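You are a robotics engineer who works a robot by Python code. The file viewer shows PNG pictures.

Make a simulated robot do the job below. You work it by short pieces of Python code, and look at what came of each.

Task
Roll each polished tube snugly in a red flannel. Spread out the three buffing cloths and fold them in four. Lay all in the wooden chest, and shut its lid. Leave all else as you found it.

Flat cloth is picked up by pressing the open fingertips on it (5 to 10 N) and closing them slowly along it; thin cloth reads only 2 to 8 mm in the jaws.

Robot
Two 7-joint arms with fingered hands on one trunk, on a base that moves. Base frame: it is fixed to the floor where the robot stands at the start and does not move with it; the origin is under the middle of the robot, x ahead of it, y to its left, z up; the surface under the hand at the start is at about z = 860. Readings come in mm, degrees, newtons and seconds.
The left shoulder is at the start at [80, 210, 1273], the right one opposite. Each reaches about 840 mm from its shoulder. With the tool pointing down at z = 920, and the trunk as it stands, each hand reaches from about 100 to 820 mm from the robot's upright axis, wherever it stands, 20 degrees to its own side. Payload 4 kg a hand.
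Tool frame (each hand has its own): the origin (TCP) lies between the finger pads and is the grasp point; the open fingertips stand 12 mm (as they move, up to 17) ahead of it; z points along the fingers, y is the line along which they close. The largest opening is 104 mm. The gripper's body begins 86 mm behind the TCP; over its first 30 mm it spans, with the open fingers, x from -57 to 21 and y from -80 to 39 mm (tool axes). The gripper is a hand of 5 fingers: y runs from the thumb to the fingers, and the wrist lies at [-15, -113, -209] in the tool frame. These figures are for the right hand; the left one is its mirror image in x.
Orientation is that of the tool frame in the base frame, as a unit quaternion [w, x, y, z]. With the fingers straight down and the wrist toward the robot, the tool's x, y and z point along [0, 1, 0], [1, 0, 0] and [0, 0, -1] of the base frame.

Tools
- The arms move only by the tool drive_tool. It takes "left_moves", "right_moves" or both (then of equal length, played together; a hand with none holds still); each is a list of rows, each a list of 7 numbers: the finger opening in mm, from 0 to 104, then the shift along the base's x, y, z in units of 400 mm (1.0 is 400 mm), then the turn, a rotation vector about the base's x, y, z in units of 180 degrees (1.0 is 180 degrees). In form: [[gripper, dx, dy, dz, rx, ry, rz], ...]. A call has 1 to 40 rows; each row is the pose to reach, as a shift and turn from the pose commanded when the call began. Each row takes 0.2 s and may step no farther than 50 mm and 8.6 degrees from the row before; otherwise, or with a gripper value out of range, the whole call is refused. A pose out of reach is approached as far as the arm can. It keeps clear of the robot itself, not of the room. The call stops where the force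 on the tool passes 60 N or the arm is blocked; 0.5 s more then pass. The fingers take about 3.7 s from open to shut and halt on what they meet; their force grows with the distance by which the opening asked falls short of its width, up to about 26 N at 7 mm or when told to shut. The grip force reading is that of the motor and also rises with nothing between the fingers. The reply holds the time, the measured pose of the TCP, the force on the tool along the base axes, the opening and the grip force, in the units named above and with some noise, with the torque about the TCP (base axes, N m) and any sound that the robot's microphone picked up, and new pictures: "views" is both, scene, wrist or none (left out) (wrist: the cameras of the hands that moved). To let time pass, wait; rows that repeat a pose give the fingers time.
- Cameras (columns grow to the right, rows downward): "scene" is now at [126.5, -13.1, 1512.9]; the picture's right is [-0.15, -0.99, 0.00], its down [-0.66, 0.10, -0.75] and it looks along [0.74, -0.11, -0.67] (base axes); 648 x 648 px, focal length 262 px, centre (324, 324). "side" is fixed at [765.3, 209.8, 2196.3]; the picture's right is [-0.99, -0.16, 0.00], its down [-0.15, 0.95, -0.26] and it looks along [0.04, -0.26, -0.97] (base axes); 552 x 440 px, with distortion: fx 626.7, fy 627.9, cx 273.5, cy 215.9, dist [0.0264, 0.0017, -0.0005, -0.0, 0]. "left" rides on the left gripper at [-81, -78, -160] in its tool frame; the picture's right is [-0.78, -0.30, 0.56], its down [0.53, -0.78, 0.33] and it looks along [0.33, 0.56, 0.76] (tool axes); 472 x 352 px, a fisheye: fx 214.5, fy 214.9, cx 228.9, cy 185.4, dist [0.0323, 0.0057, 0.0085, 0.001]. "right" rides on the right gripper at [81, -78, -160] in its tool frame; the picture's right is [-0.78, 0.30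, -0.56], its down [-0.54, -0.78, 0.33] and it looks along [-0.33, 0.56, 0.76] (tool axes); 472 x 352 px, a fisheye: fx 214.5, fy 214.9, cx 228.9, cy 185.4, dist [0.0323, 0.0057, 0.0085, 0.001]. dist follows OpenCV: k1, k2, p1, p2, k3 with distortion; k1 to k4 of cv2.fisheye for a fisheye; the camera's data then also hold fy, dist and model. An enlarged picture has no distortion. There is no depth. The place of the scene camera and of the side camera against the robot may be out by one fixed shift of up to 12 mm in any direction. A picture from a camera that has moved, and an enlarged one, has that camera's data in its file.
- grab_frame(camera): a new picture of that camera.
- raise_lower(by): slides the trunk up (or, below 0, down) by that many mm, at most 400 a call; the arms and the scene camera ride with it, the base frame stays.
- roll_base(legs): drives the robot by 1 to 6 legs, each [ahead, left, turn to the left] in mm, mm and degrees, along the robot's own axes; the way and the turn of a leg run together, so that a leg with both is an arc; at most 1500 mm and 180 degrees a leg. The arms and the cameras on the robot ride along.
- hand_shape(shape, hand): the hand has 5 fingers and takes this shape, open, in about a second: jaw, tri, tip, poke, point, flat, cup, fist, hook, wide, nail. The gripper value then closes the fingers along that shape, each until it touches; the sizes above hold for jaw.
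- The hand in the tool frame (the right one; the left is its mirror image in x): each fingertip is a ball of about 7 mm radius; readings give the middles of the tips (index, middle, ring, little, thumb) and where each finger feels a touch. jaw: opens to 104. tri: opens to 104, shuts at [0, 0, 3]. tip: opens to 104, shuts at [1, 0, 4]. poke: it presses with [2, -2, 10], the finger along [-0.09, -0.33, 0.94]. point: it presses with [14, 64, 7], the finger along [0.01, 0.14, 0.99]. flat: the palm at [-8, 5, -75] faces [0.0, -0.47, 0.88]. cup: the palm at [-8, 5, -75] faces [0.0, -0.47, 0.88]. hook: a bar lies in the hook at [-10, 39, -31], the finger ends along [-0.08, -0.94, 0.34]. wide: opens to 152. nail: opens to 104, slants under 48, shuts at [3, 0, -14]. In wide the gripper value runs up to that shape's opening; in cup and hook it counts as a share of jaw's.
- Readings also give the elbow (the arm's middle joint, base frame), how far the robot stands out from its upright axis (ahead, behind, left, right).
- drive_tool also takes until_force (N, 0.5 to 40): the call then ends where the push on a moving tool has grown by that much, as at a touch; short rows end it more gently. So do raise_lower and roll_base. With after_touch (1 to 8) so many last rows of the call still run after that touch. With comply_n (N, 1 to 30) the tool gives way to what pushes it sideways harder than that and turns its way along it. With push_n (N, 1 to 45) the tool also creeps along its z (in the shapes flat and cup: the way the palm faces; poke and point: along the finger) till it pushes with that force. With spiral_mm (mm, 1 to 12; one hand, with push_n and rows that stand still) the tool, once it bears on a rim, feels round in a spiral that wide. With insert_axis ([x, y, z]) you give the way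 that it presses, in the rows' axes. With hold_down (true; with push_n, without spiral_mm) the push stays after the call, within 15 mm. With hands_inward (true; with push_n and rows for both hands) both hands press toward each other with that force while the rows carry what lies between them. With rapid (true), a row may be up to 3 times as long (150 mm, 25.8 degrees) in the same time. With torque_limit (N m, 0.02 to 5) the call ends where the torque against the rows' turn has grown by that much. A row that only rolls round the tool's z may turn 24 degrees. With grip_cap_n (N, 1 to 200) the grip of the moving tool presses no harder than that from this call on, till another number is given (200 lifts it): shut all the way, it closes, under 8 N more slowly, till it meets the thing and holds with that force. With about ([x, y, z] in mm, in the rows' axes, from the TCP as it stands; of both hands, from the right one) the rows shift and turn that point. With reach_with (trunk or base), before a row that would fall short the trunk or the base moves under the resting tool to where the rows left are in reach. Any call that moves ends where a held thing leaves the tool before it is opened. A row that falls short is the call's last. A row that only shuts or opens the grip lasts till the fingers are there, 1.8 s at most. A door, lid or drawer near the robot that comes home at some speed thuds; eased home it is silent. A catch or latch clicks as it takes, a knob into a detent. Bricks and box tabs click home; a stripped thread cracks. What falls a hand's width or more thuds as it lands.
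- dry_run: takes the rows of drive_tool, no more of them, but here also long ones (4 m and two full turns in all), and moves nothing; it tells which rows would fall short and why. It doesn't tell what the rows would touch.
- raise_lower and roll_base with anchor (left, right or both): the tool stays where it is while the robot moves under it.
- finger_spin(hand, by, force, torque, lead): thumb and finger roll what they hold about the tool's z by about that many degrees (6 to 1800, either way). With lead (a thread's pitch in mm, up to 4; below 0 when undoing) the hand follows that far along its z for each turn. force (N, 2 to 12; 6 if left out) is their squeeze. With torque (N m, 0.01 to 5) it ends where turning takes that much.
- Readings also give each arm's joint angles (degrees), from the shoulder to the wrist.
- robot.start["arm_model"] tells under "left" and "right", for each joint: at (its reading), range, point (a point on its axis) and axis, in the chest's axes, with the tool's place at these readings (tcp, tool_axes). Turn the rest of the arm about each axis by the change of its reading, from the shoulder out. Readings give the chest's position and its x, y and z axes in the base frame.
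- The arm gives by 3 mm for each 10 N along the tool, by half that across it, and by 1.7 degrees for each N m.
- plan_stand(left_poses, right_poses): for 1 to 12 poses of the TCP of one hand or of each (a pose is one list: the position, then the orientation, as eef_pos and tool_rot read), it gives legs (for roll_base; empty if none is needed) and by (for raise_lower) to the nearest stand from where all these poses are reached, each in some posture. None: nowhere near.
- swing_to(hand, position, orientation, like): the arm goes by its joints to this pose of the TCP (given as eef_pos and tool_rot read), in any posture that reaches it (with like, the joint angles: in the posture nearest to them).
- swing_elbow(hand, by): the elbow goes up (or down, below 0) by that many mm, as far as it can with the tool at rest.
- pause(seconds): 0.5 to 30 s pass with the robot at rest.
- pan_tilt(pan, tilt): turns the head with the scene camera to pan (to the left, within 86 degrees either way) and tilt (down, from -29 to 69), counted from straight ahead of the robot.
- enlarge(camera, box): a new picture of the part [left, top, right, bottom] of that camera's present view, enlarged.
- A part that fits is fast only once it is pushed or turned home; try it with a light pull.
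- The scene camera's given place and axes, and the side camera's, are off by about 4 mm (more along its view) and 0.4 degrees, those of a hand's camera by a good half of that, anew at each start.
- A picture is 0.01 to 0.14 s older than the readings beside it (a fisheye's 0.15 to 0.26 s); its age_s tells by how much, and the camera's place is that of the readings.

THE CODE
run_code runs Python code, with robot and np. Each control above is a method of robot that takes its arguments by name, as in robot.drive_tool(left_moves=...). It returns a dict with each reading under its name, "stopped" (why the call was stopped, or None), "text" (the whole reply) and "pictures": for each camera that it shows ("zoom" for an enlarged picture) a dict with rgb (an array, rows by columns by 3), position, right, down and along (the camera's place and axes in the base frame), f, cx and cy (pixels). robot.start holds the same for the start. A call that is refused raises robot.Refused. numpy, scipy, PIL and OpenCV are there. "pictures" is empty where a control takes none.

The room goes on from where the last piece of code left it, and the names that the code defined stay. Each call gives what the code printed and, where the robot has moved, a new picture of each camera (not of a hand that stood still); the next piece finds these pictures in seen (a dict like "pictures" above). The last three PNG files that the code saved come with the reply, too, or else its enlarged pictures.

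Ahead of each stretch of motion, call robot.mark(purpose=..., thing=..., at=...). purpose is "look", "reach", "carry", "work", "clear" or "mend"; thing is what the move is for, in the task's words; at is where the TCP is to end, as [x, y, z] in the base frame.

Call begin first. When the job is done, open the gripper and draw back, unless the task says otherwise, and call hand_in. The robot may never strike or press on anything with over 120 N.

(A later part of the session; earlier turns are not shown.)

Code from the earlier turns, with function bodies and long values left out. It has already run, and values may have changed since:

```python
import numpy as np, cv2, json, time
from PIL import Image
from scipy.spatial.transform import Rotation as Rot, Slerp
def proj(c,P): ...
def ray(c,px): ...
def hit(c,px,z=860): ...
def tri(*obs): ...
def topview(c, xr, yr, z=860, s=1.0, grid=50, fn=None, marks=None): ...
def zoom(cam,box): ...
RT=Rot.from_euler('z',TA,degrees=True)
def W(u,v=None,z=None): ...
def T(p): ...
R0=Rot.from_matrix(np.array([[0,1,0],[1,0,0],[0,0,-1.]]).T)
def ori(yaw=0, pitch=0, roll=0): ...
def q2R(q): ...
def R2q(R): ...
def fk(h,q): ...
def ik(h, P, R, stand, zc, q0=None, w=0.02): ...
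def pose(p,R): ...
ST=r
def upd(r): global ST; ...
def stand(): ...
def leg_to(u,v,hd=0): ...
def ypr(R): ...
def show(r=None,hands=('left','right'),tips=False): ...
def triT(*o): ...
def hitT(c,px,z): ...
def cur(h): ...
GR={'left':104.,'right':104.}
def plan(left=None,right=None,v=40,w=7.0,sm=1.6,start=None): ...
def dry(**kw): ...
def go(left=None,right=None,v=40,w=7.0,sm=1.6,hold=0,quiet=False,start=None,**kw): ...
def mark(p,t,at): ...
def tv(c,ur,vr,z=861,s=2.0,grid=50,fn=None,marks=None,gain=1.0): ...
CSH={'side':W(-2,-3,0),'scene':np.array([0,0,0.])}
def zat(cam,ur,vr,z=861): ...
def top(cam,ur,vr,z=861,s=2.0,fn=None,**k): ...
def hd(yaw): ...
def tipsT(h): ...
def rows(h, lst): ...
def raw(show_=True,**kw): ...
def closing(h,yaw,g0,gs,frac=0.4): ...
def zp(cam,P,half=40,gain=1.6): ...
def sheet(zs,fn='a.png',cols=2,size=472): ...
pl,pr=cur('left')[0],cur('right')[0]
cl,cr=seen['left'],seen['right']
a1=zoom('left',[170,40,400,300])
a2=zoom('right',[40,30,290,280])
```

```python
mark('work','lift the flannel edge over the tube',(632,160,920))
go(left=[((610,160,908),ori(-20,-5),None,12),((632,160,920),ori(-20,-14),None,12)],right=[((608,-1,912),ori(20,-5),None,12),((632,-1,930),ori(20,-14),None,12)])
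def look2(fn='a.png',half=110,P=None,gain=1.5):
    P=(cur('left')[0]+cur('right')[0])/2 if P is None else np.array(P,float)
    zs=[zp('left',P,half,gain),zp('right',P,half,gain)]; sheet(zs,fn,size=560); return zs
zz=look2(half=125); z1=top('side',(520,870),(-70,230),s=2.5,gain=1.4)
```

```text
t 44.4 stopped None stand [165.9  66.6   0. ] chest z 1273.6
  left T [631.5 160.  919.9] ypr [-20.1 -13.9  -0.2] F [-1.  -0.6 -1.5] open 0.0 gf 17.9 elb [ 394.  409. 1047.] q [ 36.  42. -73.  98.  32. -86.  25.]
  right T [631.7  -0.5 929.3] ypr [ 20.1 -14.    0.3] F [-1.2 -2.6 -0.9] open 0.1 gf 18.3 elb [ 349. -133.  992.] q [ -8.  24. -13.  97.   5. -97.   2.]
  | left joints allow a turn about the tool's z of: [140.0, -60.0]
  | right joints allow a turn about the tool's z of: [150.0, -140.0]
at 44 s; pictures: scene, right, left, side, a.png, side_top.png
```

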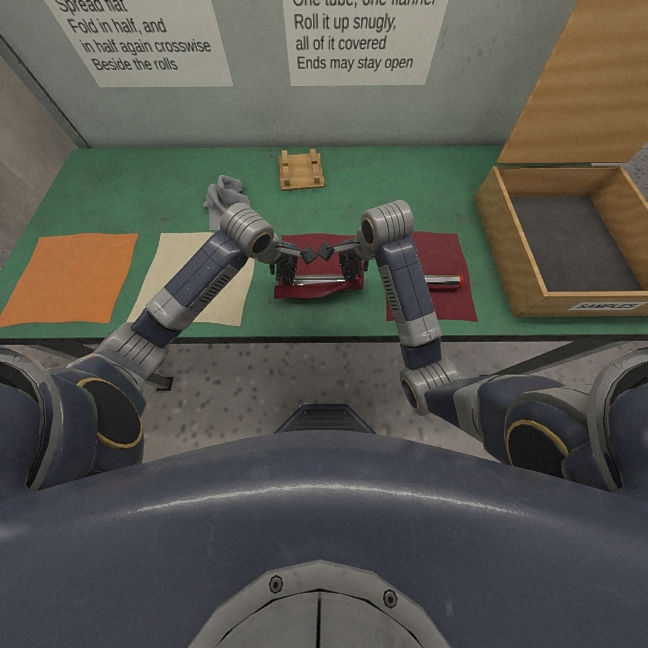

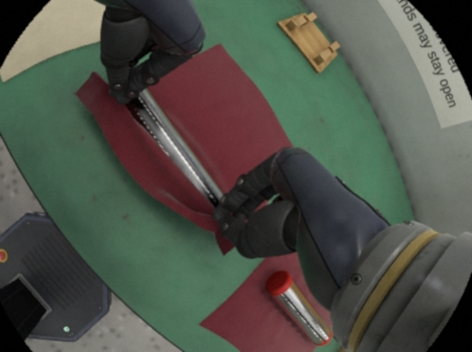

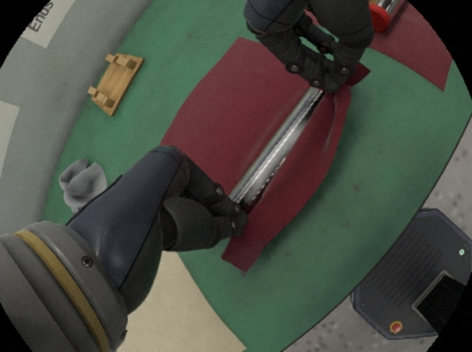

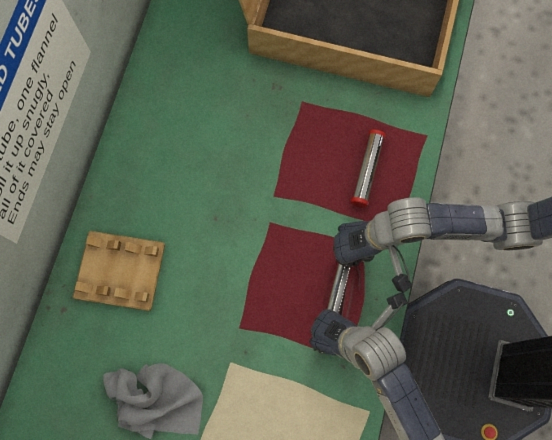

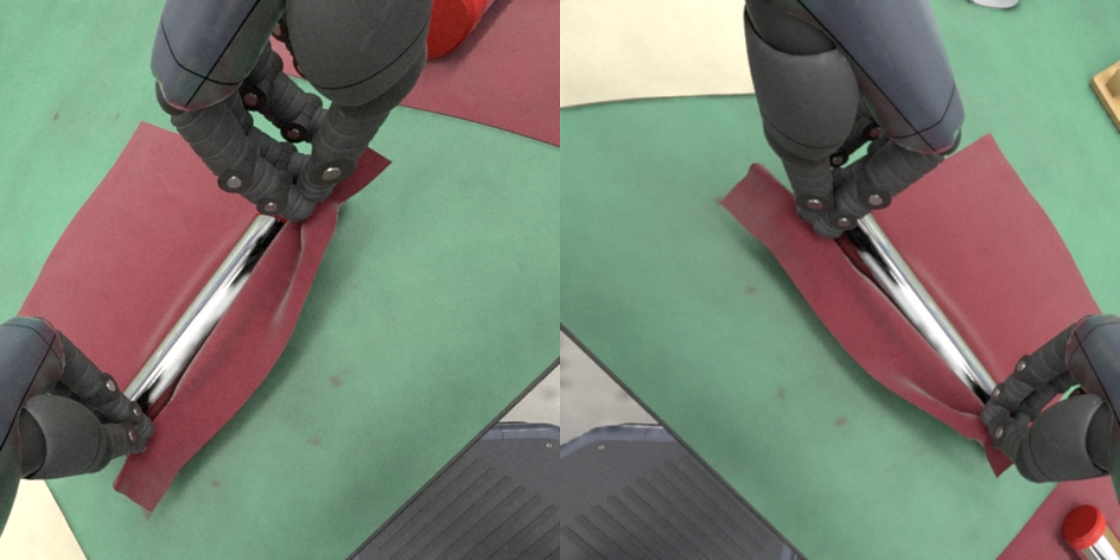

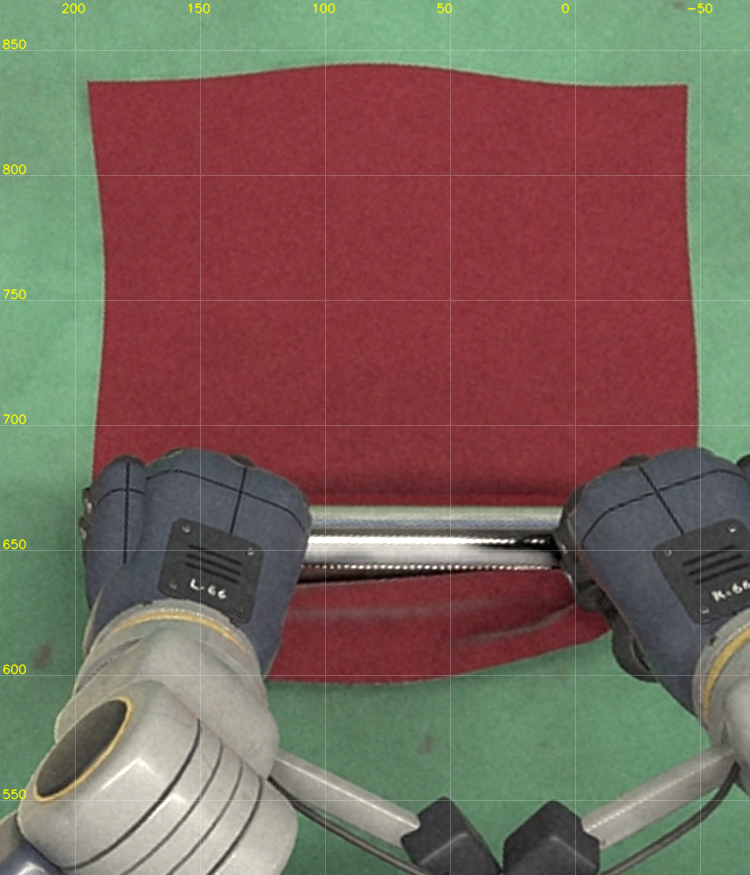

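```python
def px(z,p,size=560): k=z['rgb'].shape[1]/size; return (z,(p[0]*k,p[1]*k))
print('left corner',triT(px(zz[0],(151,514)),px(zz[1],(162,203))))
print('left ridge',triT(px(zz[0],(114,485)),px(zz[1],(194,163))))
print('right corner',triT(px(zz[0],(391,162)),px(zz[1],(437,476))))
def o2(yaw,pitch,roll=0): return RT*Rot.from_euler('x',roll,degrees=True)*Rot.from_euler('y',-pitch,degrees=True)*Rot.from_euler('z',yaw,degrees=True)*R0
def camT(h,p,R): return (np.array(p)+T(R.apply([81 if h=='right' else -81,-78,-160]))).round()
print(camT('left',*cur('left')),camT('right',*cur('right')))
for pit in (-40,-55,-70):
    kw=dict(left=[((660,162,925),o2(-21,pit/2),None,15),((700,162,912),o2(-21,pit),None,15)],right=[((675,-3,932),o2(21,pit/2),None,15),((720,-3,912),o2(21,pit),None,15)])
    print(pit,camT('left',(700,162,912),o2(-21,pit)),camT('right',(720,-3,912),o2(21,pit))); dry(**kw)
```

```text
left corner (array([603.3, 215.3, 857.4]), array([1.3, 1.3]))
left ridge (array([621.8, 192. , 915.8]), array([0.4, 0.4]))
right corner (array([611.3, -19.2, 932.2]), array([0.9, 0.9]))
[ 569.   97. 1094.] [ 569.   62. 1104.]
-40 [ 725.  114. 1100.] [ 745.   45. 1100.]
8 rows: every row is in reach
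left fingertips at the last pose, as now bent (base frame): [[710.0, 78.0, 909.0], [716.0, 93.0, 906.0], [724.0, 110.0, 905.0], [738.0, 122.0, 911.0], [712.0, 86.0, 910.0]]
right fingertips at the last pose, as now bent (base frame): [[717.0, -74.0, 907.0], [719.0, -90.0, 903.0], [721.0, -108.0, 905.0], [733.0, -123.0, 909.0], [717.0, -82.0, 912.0]]
-55 [ 773.  114. 1087.] [ 793.   45. 1087.]
9 rows: right hand would fall short: row 9 (row 9: joint 4 at its end (1 is at the shoulder); short by 6.0 mm and 3.0 degrees; the last pose is in reach with the trunk moved by -100.0 mm; with reach_with the robot looks for a place from which the rows are in reach)
left fingertips at the last pose, as now bent (base frame): [[709.0, 78.0, 910.0], [714.0, 93.0, 906.0], [722.0, 110.0, 904.0], [737.0, 122.0, 905.0], [711.0, 86.0, 910.0]]
right fingertips at the last pose, as now bent (base frame): [[715.0, -73.0, 907.0], [717.0, -90.0, 903.0], [719.0, -108.0, 903.0], [732.0, -123.0, 904.0], [717.0, -82.0, 911.0]]
-70 [ 816.  114. 1062.] [ 836.   45. 1062.]
10 rows: left hand would fall short: row 9, 10 (row 9: joint 4 at its end (1 is at the shoulder); short by 10.0 mm and 8.0 degrees; no clear posture reaches the last pose from here; it does with the base 100.0 mm ahead and 0.0 to the left; it does with the tool turned by [1.0, -28.0, -12.0] degrees about the base axes; with reach_with the robot looks for a place from which the rows are in reach)
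right hand would fall short: row 8, 9, 10 (row 8: joint 4 at its end (1 is at the shoulder); short by 9.0 mm and 6.0 degrees; no clear posture reaches the last pose from here; it does with the base 100.0 mm ahead and 0.0 to the left and the trunk moved by -150.0; it does with the tool turned by [1.0, -28.0, -10.0] degrees about the base axes; with reach_with the robot looks for a place from which the rows are in reach)
left fingertips at the last pose, as now bent (base frame): [[709.0, 78.0, 911.0], [713.0, 94.0, 906.0], [720.0, 110.0, 902.0], [735.0, 122.0, 901.0], [711.0, 86.0, 911.0]]
right fingertips at the last pose, as now bent (base frame): [[714.0, -73.0, 907.0], [714.0, -90.0, 902.0], [717.0, -107.0, 902.0], [729.0, -123.0, 899.0], [717.0, -82.0, 911.0]]
at 44 s; pictures: scene, side
```

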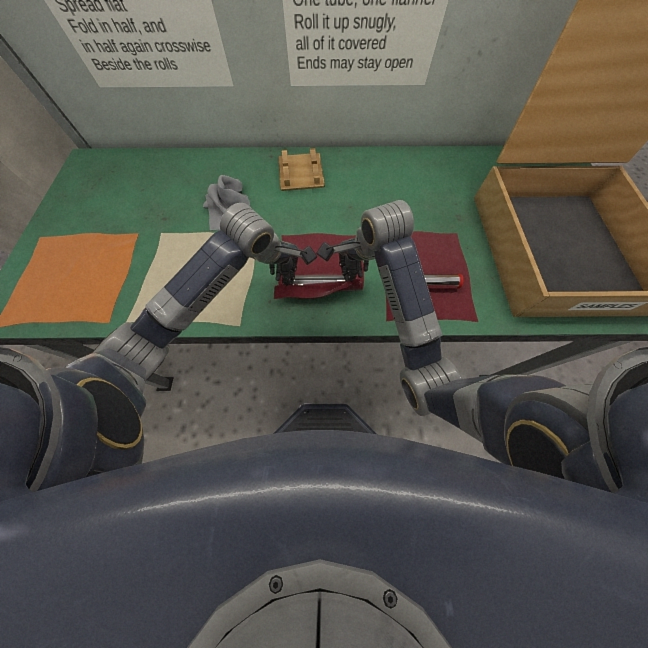

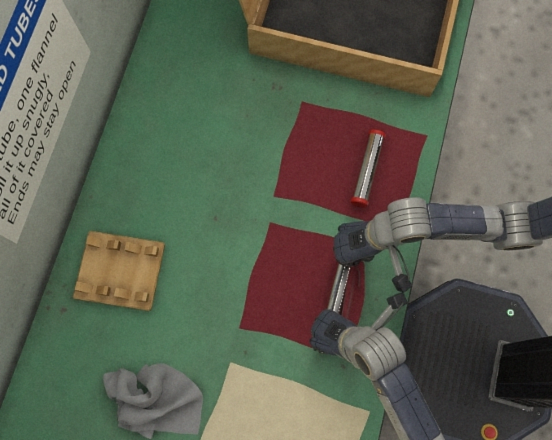

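```python
mark('work','carry the flannel edge over the tube',(688,162,914))
kw=dict(left=[((655,162,924),o2(-22,-28),None,12),((686,163,915),o2(-22,-50),None,12)],right=[((672,-3,934),o2(22,-28),None,12),((708,-4,915),o2(22,-50),None,12)])
go(**kw)
zz=look2(half=125,P=(670,80,890)); z2=zp('scene',(670,80,890),70); z1=top('side',(560,870),(-70,230),s=2.5,gain=1.4); sheet([z2],'b.png',1,600)
```

```text
t 47.4 stopped None stand [165.9  66.6   0. ] chest z 1273.6
  left T [686.6 162.9 914.4] ypr [-14.8 -47.5 -16.4] F [-0.4 -0.6 -0.3] open 0.0 gf 17.6 elb [ 501.  337. 1128.] q [ 10.  63. -55.  38.  64. -96.   5.]
  right T [708.2  -5.3 915. ] ypr [ 14.9 -47.5  16.6] F [-1.6 -3.8 -0.9] open 0.1 gf 17.8 elb [ 502. -112. 1125.] q [ -7.  64.  -5.  23.  20. -99.  -6.]
  | left joints allow a turn about the tool's z of: [30.0, -70.0]
  | right joints allow a turn about the tool's z of: [50.0, -20.0]
at 47 s; pictures: scene, right, left, side, a.png, side_top.png, b.png
```

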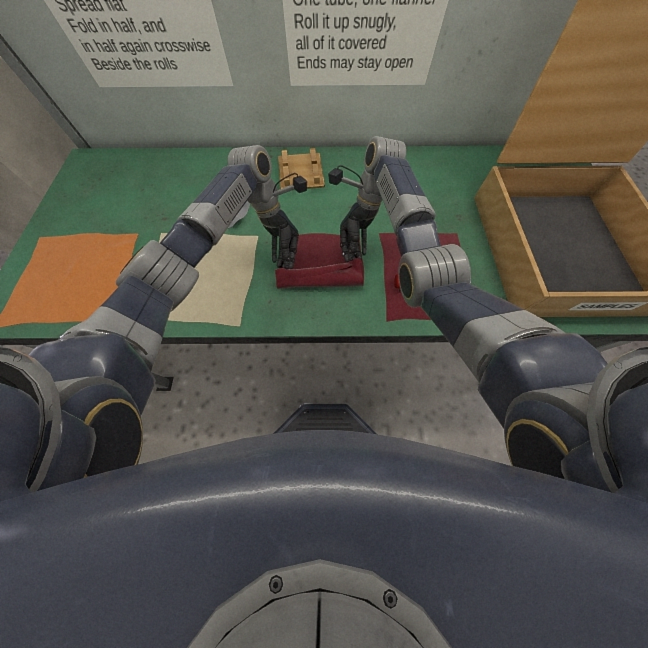

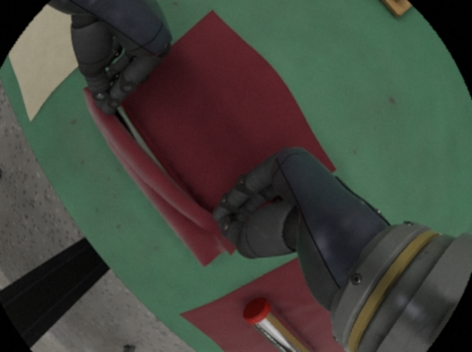

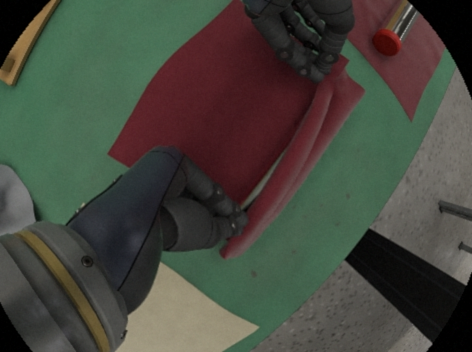

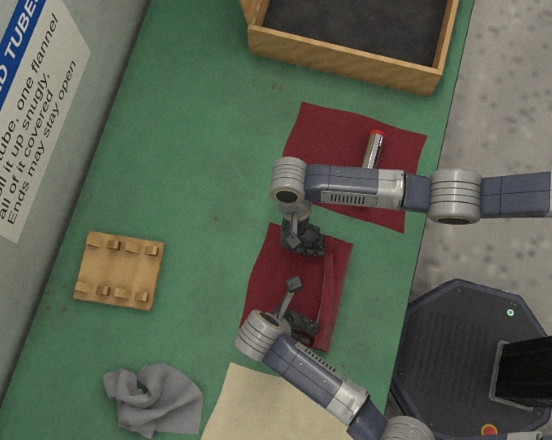

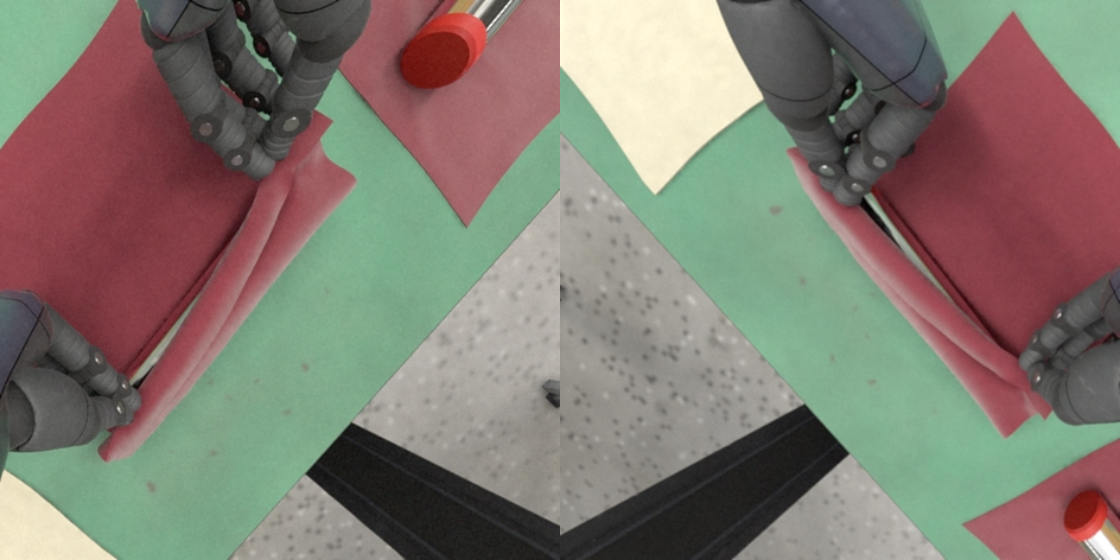

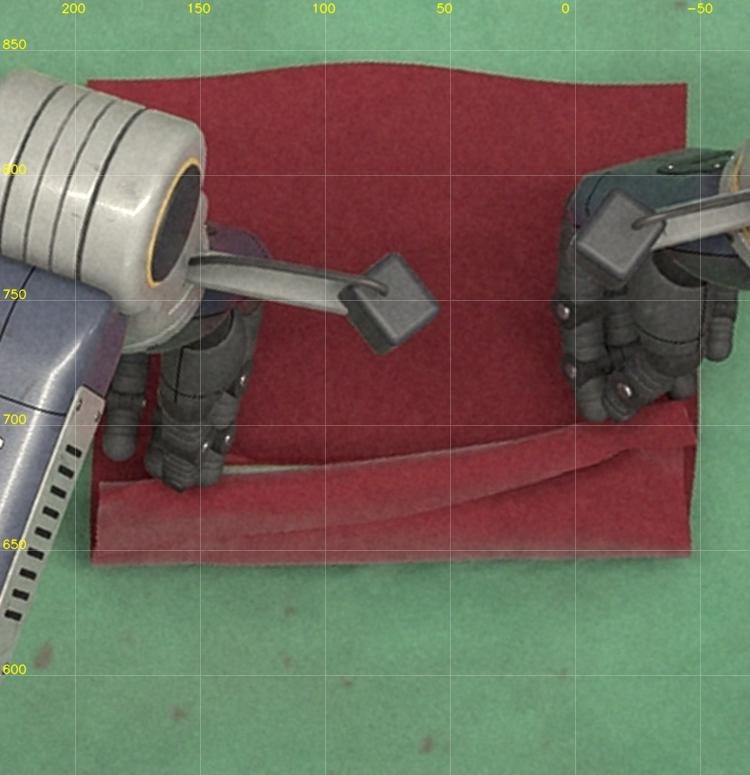

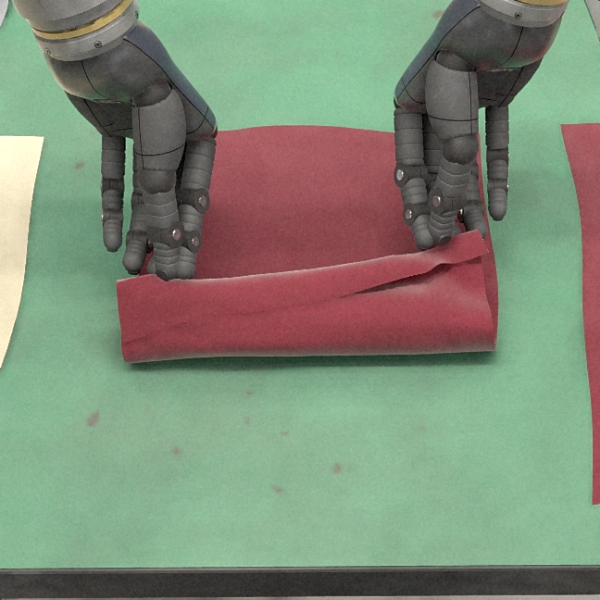

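```python
go(left=[((690,163,904),None,None,7)],right=[((701,-4,895),None,None,7)])
mark('clear','first red flannel',(715,163,945))
go(left=[((694,163,912),None,24,5),((712,165,945),o2(-22,-35),34,15)],right=[((704,-4,906),None,24,5),((715,-6,945),o2(22,-35),34,15)])
zz=look2(half=110,P=(680,80,890)); z2=zp('scene',(670,80,890),70); z1=top('side',(560,870),(-70,230),s=2.5,gain=1.4); sheet([z2],'b.png',1,600)
```

```text
t 49.3 stopped None stand [165.9  66.6   0. ] chest z 1273.6
  left T [689.9 163.  904.2] ypr [-14.7 -47.6 -16.5] F [ 0.5 -0.3 -0.3] open 0.0 gf 18.2 elb [ 503.  331. 1128.] q [  8.  63. -55.  34.  64. -95.   3.]
  right T [701.7  -3.4 895.3] ypr [ 14.9 -47.5  16.6] F [-1.4 -6.1 -0.6] open 0.1 gf 17.6 elb [ 496. -111. 1115.] q [ -8.  62.  -5.  23.  20. -97.  -7.]
  | left joints allow a turn about the tool's z of: [30.0, -60.0]
  | right joints allow a turn about the tool's z of: [50.0, -20.0]
t 52.4 stopped None stand [165.9  66.6   0. ] chest z 1273.9
  left T [711.6 165.2 945.7] ypr [-18.4 -33.1 -12.4] F [ 0.9 -1.  -0.5] open 31.9 gf 0.0 elb [ 490.  368. 1124.] q [ 17.  62. -57.  55.  60. -92.  10.]
  right T [714.   -6.3 944.7] ypr [ 18.1 -33.6  12.5] F [-0.3 -2.7 -0.9] open 32.1 gf 0.1 elb [ 471. -119. 1079.] q [  -6.   53.   -6.   52.   18. -102.   -3.]
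  | left joints allow a turn about the tool's z of: [50.0, -90.0]
  | right joints allow a turn about the tool's z of: [80.0, -50.0]
at 52 s; pictures: scene, right, left, side, a.png, side_top.png, b.png
```

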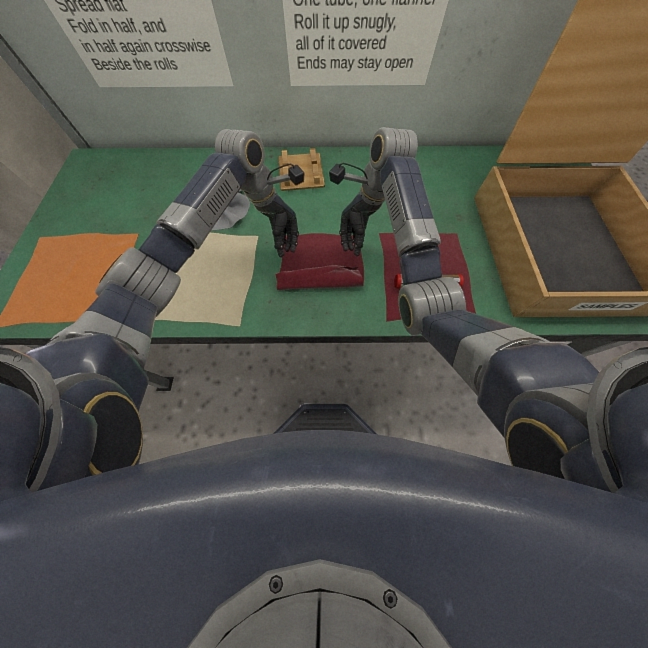

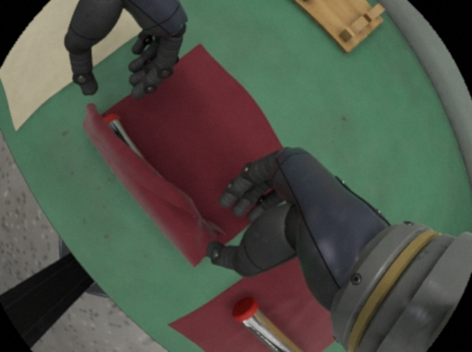

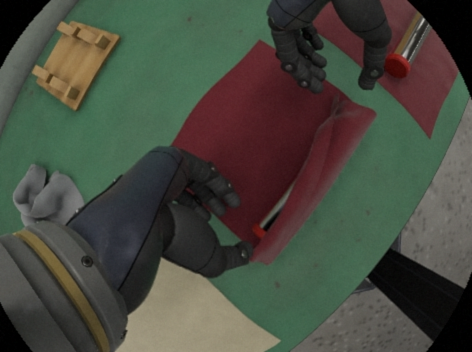

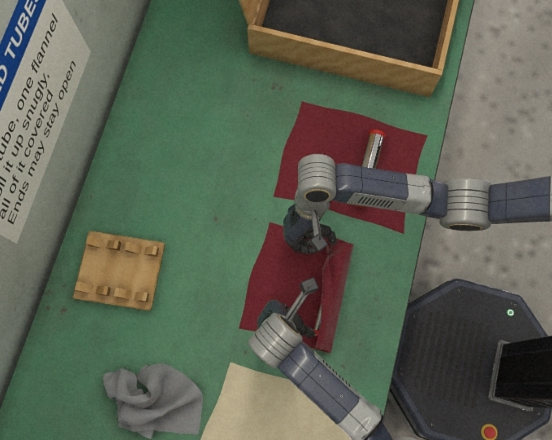

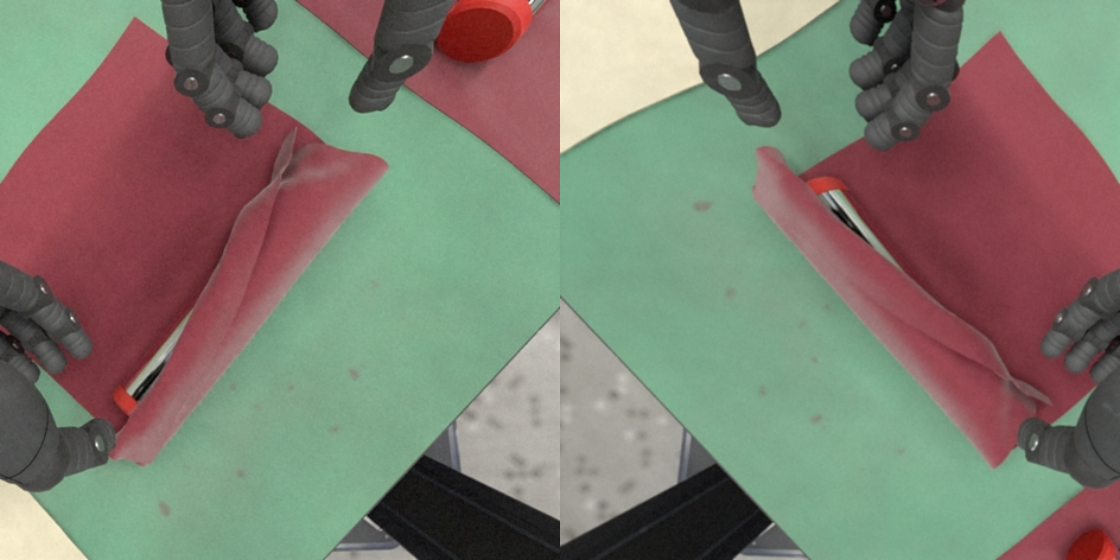

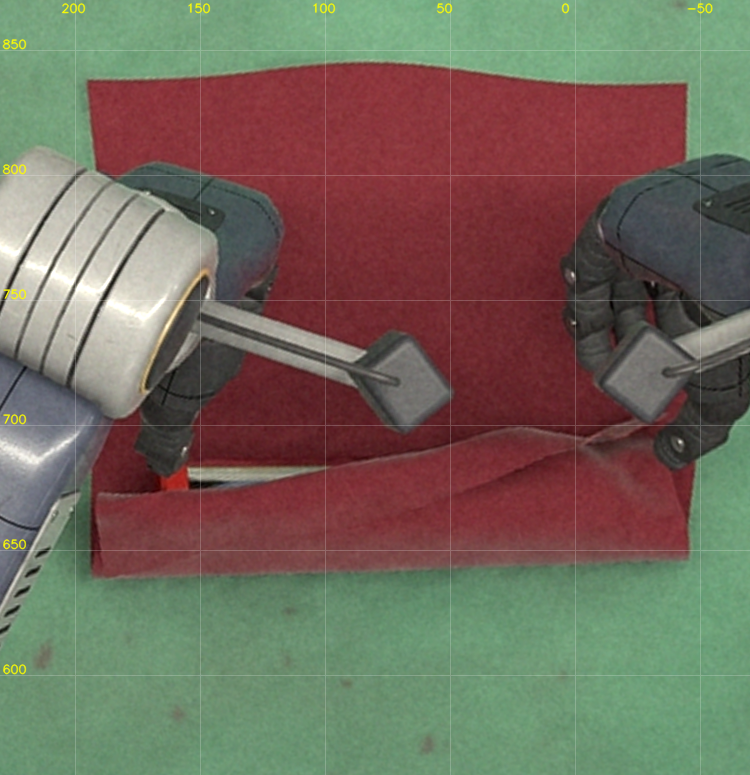

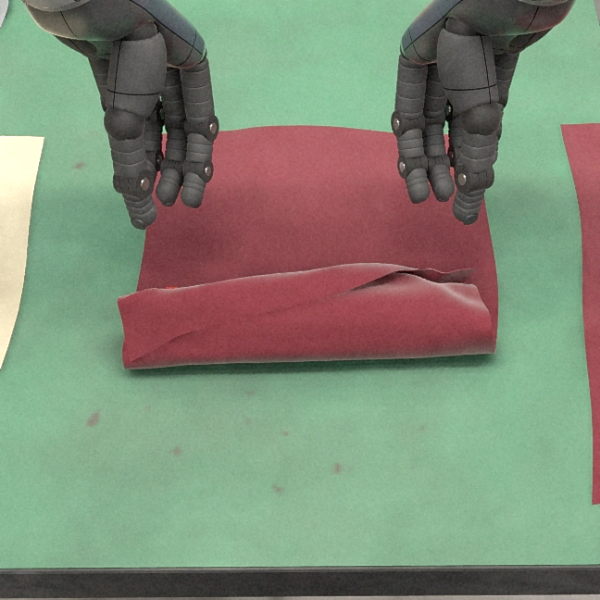

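```python
for n,a,b in [('right corner',(295,128),(490,403)),('crease',(243,208),(435,345)),('left crease end',(107,459),(205,146)),('left hem corner',(143,464),(192,187)),('right rear',(388,163),(435,467)),('cap',(125,400),(268,187))]:
    print(n,triT(px(zz[0],a),px(zz[1],b)))
sheet([zp('left',(670,160,890),40),zp('right',(670,160,890),40),zp('left',(690,0,880),45),zp('right',(690,0,880),45)],size=560)
```

```text
right corner (array([704.7, -26.2, 894.3]), array([0.1, 0.1]))
crease (array([699.5,  25. , 887.6]), array([0.6, 0.6]))
left crease end (array([666.8, 204.9, 885.4]), array([1.3, 1.3]))
left hem corner (array([644.3, 193.9, 879.3]), array([0.6, 0.6]))
right rear (array([653.8, -33.6, 902.3]), array([0.5, 0.5]))
cap (array([680.5, 166.8, 881.9]), array([0.4, 0.4]))
at 52 s; pictures: a.png
```

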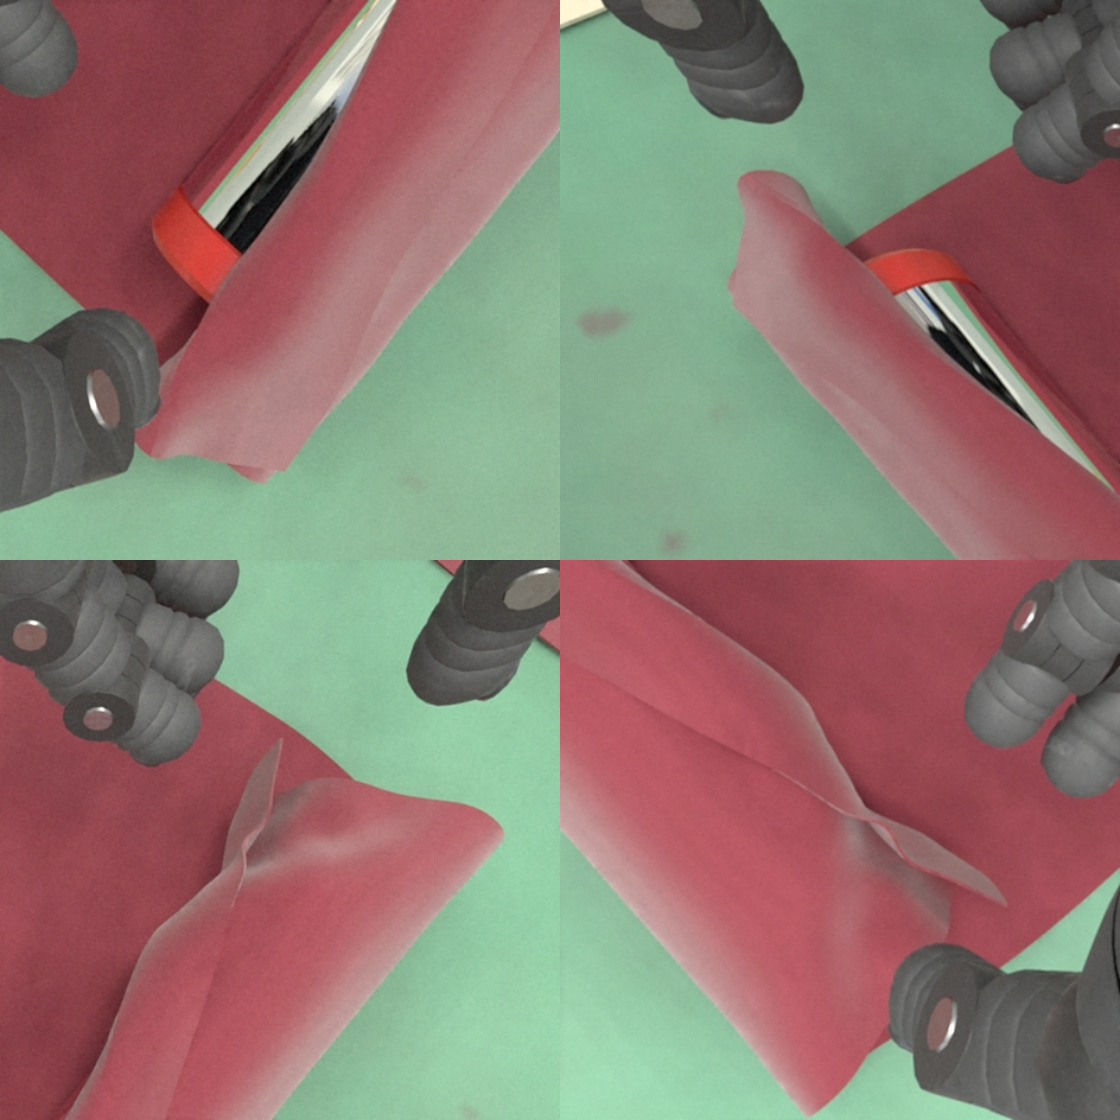

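```python
mark('reach','tube in the first red flannel, to roll it',(590,88,875))
kw=dict(left=[((715,230,965),None,None),((720,300,965),o2(-25,-30),None)],right=[((660,30,965),ori(10,-5),70),((590,88,950),ori(0,28),104)])
dry(**kw); go(**kw)
upd(robot.hand_shape(shape='flat',hand='right')); show(hands=['right'],tips=True); print(tipsT('right'))
```

```text
14 rows: every row is in reach
left fingertips at the last pose, as now bent (base frame): [[761.0, 202.0, 952.0], [770.0, 217.0, 948.0], [779.0, 231.0, 948.0], [794.0, 243.0, 955.0], [730.0, 232.0, 973.0]]
right fingertips at the last pose, as now bent (base frame): [[620.0, 27.0, 958.0], [618.0, 10.0, 958.0], [614.0, -7.0, 962.0], [609.0, -20.0, 973.0], [576.0, 25.0, 936.0]]
t 56.3 stopped None stand [165.9  66.6   0. ] chest z 1273.8
  left T [720.5 300.  964.7] ypr [-21.5 -27.5 -12.3] F [-1.9 -0.9  0.3] open 31.9 gf 0.0 elb [ 455.  434. 1125.] q [ 33.  63. -54.  58.  61. -93.  -7.]
  right T [590.8  88.4 950. ] ypr [-0.  28.5  0.2] F [-0.8 -0.4 -1.2] open 103.2 gf 0.1 elb [ 230. -160.  974.] q [-27.  -0. -29. 107. -54. -68.  58.]
  | left joints allow a turn about the tool's z of: [50.0, -120.0]
  | right joints allow a turn about the tool's z of: [170.0, -300.0]
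t 57.2 stopped None stand [165.9  66.6   0. ] chest z 1273.9
  right T [590.8  88.5 950.1] ypr [-0.  28.5  0.2] F [-0.8 -0.4 -1.1] open 0.0 gf 0.0 elb [ 230. -160.  974.] q [-27.  -0. -29. 107. -54. -68.  58.]
    tips [[11.1, 91.7, -18.8], [-9.5, 101.5, -13.6], [-32.5, 94.1, -20.2], [-53.0, 72.6, -32.2], [47.9, 53.4, -45.2]]
[[ 662.4   99.4 1010.4]
 [ 673.5   78.8 1010.4]
 [ 663.9   55.7 1012.6]
 [ 639.2   35.3 1012.8]
 [ 616.2  136.2 1015.4]]
at 57 s; pictures: scene, right, left, side
```

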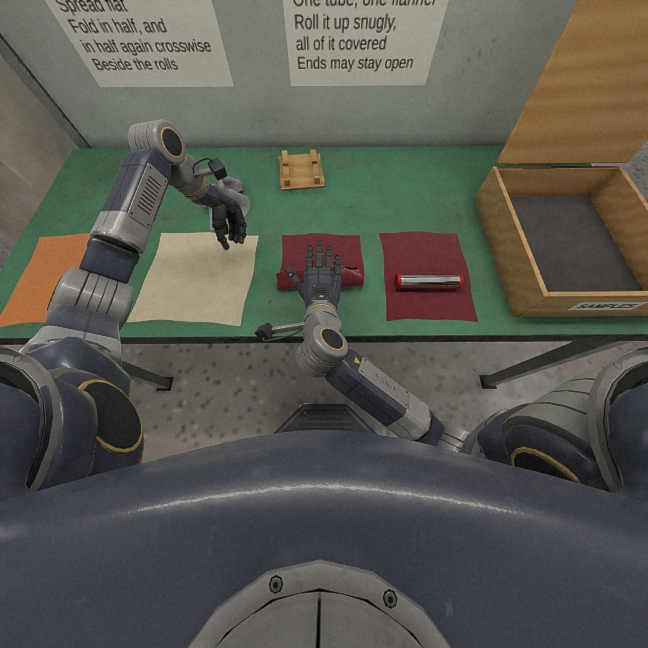

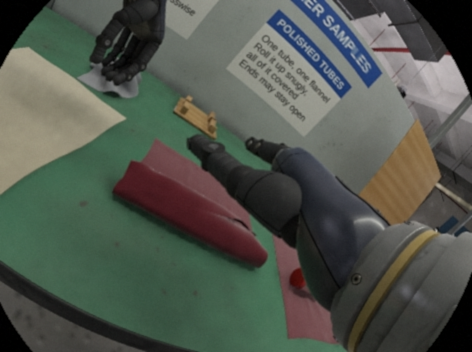

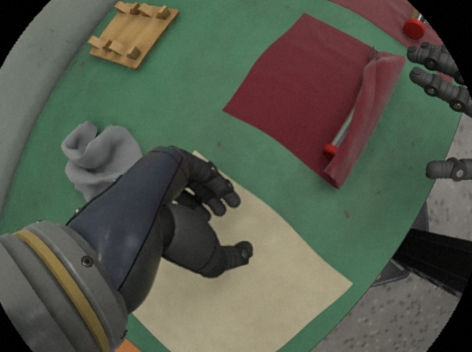

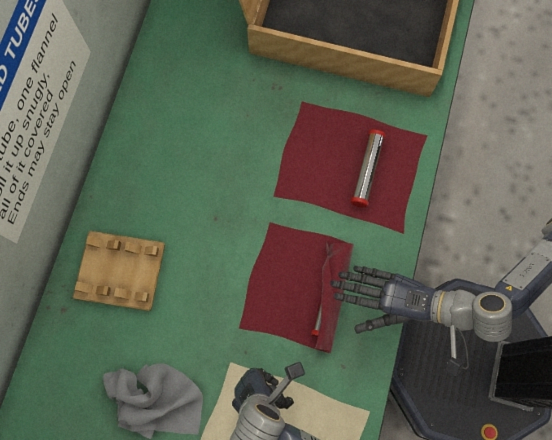

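```python
GR['right']=104
mark('work','roll the tube in the first red flannel',(675,87,849))
go(right=[((602,87,880),ori(0,28.5),None,25),((603,87,858),None,None,12)])
raw(right_moves=rows('right',[(104,(0,0,0))]*4+[(104,(d,0,0)) for d in (4,10,18,26,34,42,50,58,64,68)]),push_n=6)
z2=zp('scene',(690,80,890),70); z3=zp('left',(700,80,890),100); z4=zp('right',(700,120,890),100); z1=top('side',(560,870),(-70,230),s=2.5,gain=1.4); sheet([z2,z3,z4],'b.png',3,520)
```

```text
t 59.3 stopped None stand [165.9  66.6   0. ] chest z 1273.9
  right T [602.1  86.5 857.4] ypr [ 0.  28.4  0.1] F [-0.8 -0.1  0.2] open 0.0 gf 0.1 elb [ 214. -165.  976.] q [-25.  -4. -27.  92. -62. -55.  73.]
  | right joints allow a turn about the tool's z of: [130.0, -30.0]
t 62.6 stopped None stand [165.9  66.6   0. ] chest z 1273.9
  right T [671.1  87.7 836.1] ypr [ 0.2 28.9  0.7] F [-0.6  0.2  6.3] open 0.0 gf 0.0 elb [ 258. -145.  974.] q [-22.   6. -24.  79. -60. -47.  75.]
  | right_touch: [-, -, -, -, [38.7, 50.8, -43.2]]
  | right joints allow a turn about the tool's z of: [130.0, -20.0]
at 63 s; pictures: scene, right, side, side_top.png, b.png
```

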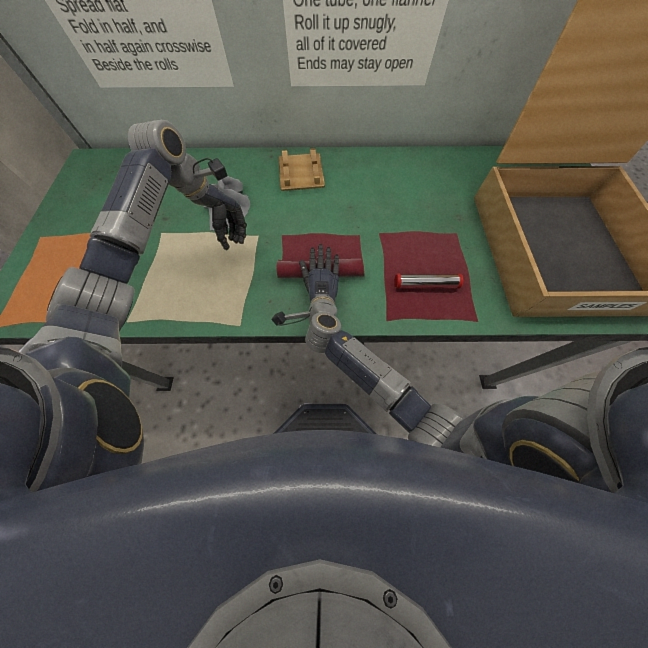

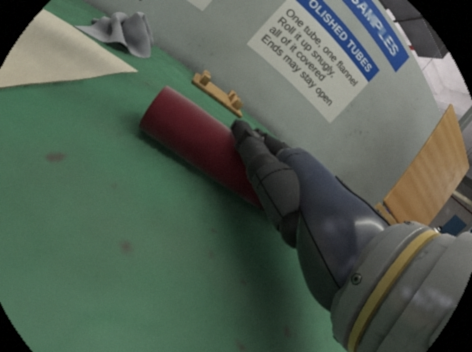

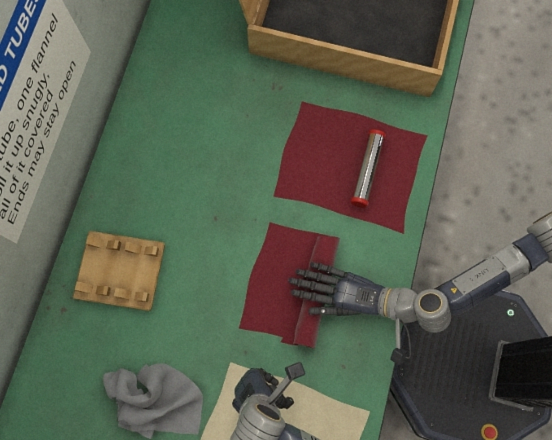

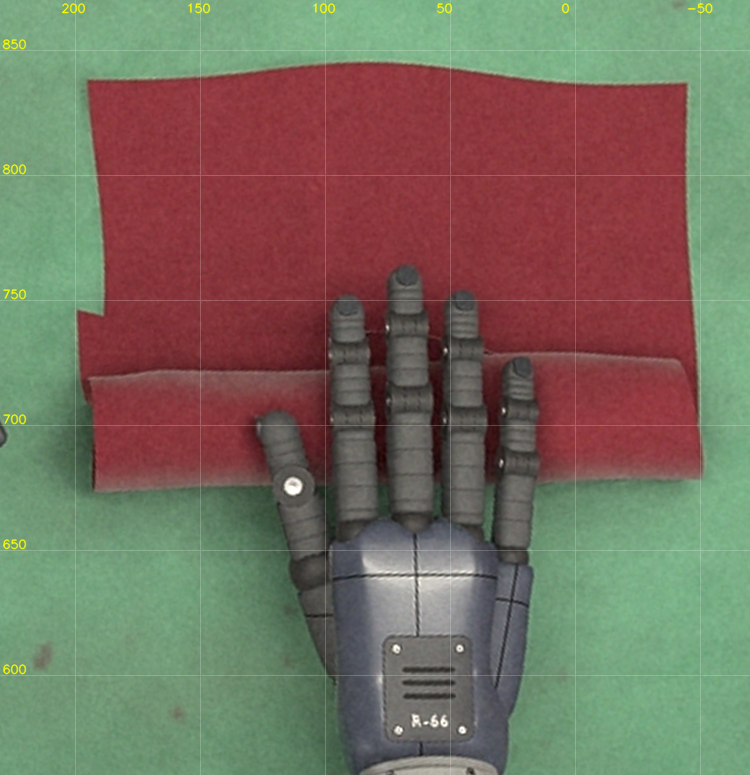

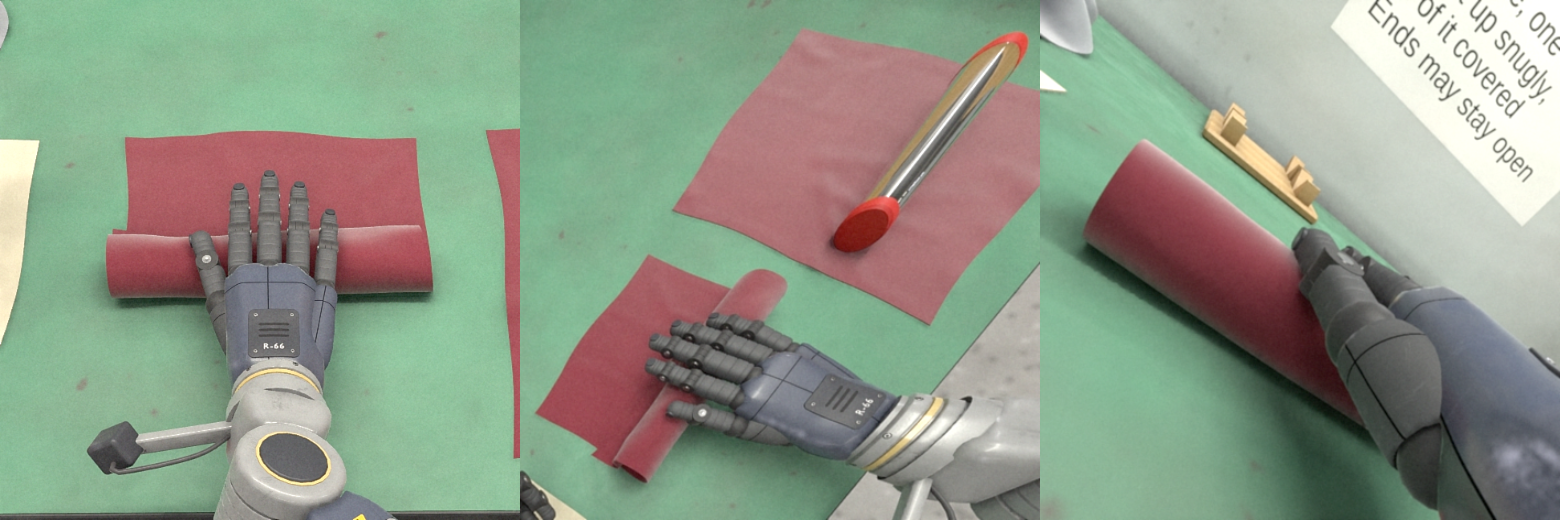

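```python
sheet([zp('left',(715,185,875),30),zp('side',(715,175,875),35),zp('side',(715,0,875),35),zp('left',(715,60,875),40)],size=560)
```

```text
at 63 s; pictures: a.png
```

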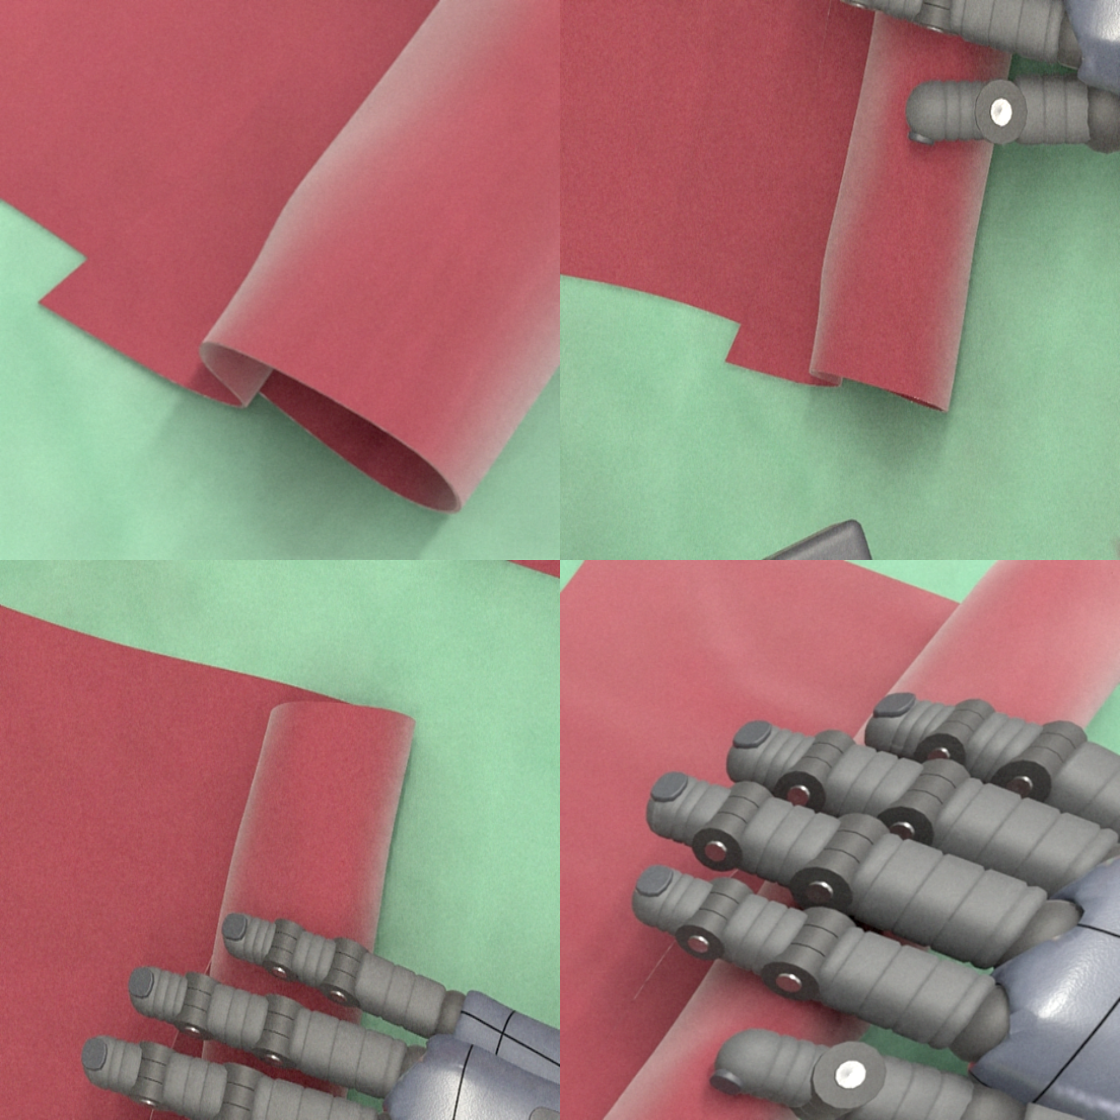

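```python
mark('work','roll the tube in the first red flannel',(805,87,838))
raw(right_moves=rows('right',[(104,(d,0,0)) for d in (4,11,20,30,40,50,60,70,80,90,100,110,120,128,133,135)]),push_n=6)
z2=zp('scene',(750,80,890),70); z3=zp('left',(760,170,880),45); z4=zp('right',(760,150,890),100); z1=top('side',(620,900),(-70,230),s=2.5,gain=1.4); sheet([z2,z3,z4],'b.png',3,520)
```

```text
t 66.3 stopped None stand [165.9  66.6   0. ] chest z 1273.8
  right T [806.6  86.5 840.4] ypr [ 0.1 28.2  0.2] F [-0.1 -1.7  5.9] open 0.0 gf 0.1 elb [ 364. -108. 1001.] q [-19.  28. -20.  54. -51. -37.  72.]
  | right_touch: [-, -, -, -, [19.8, -7.5, -71.0]]
  | right joints allow a turn about the tool's z of: [70.0, -60.0]
at 66 s; pictures: scene, right, side, side_top.png, b.png
```

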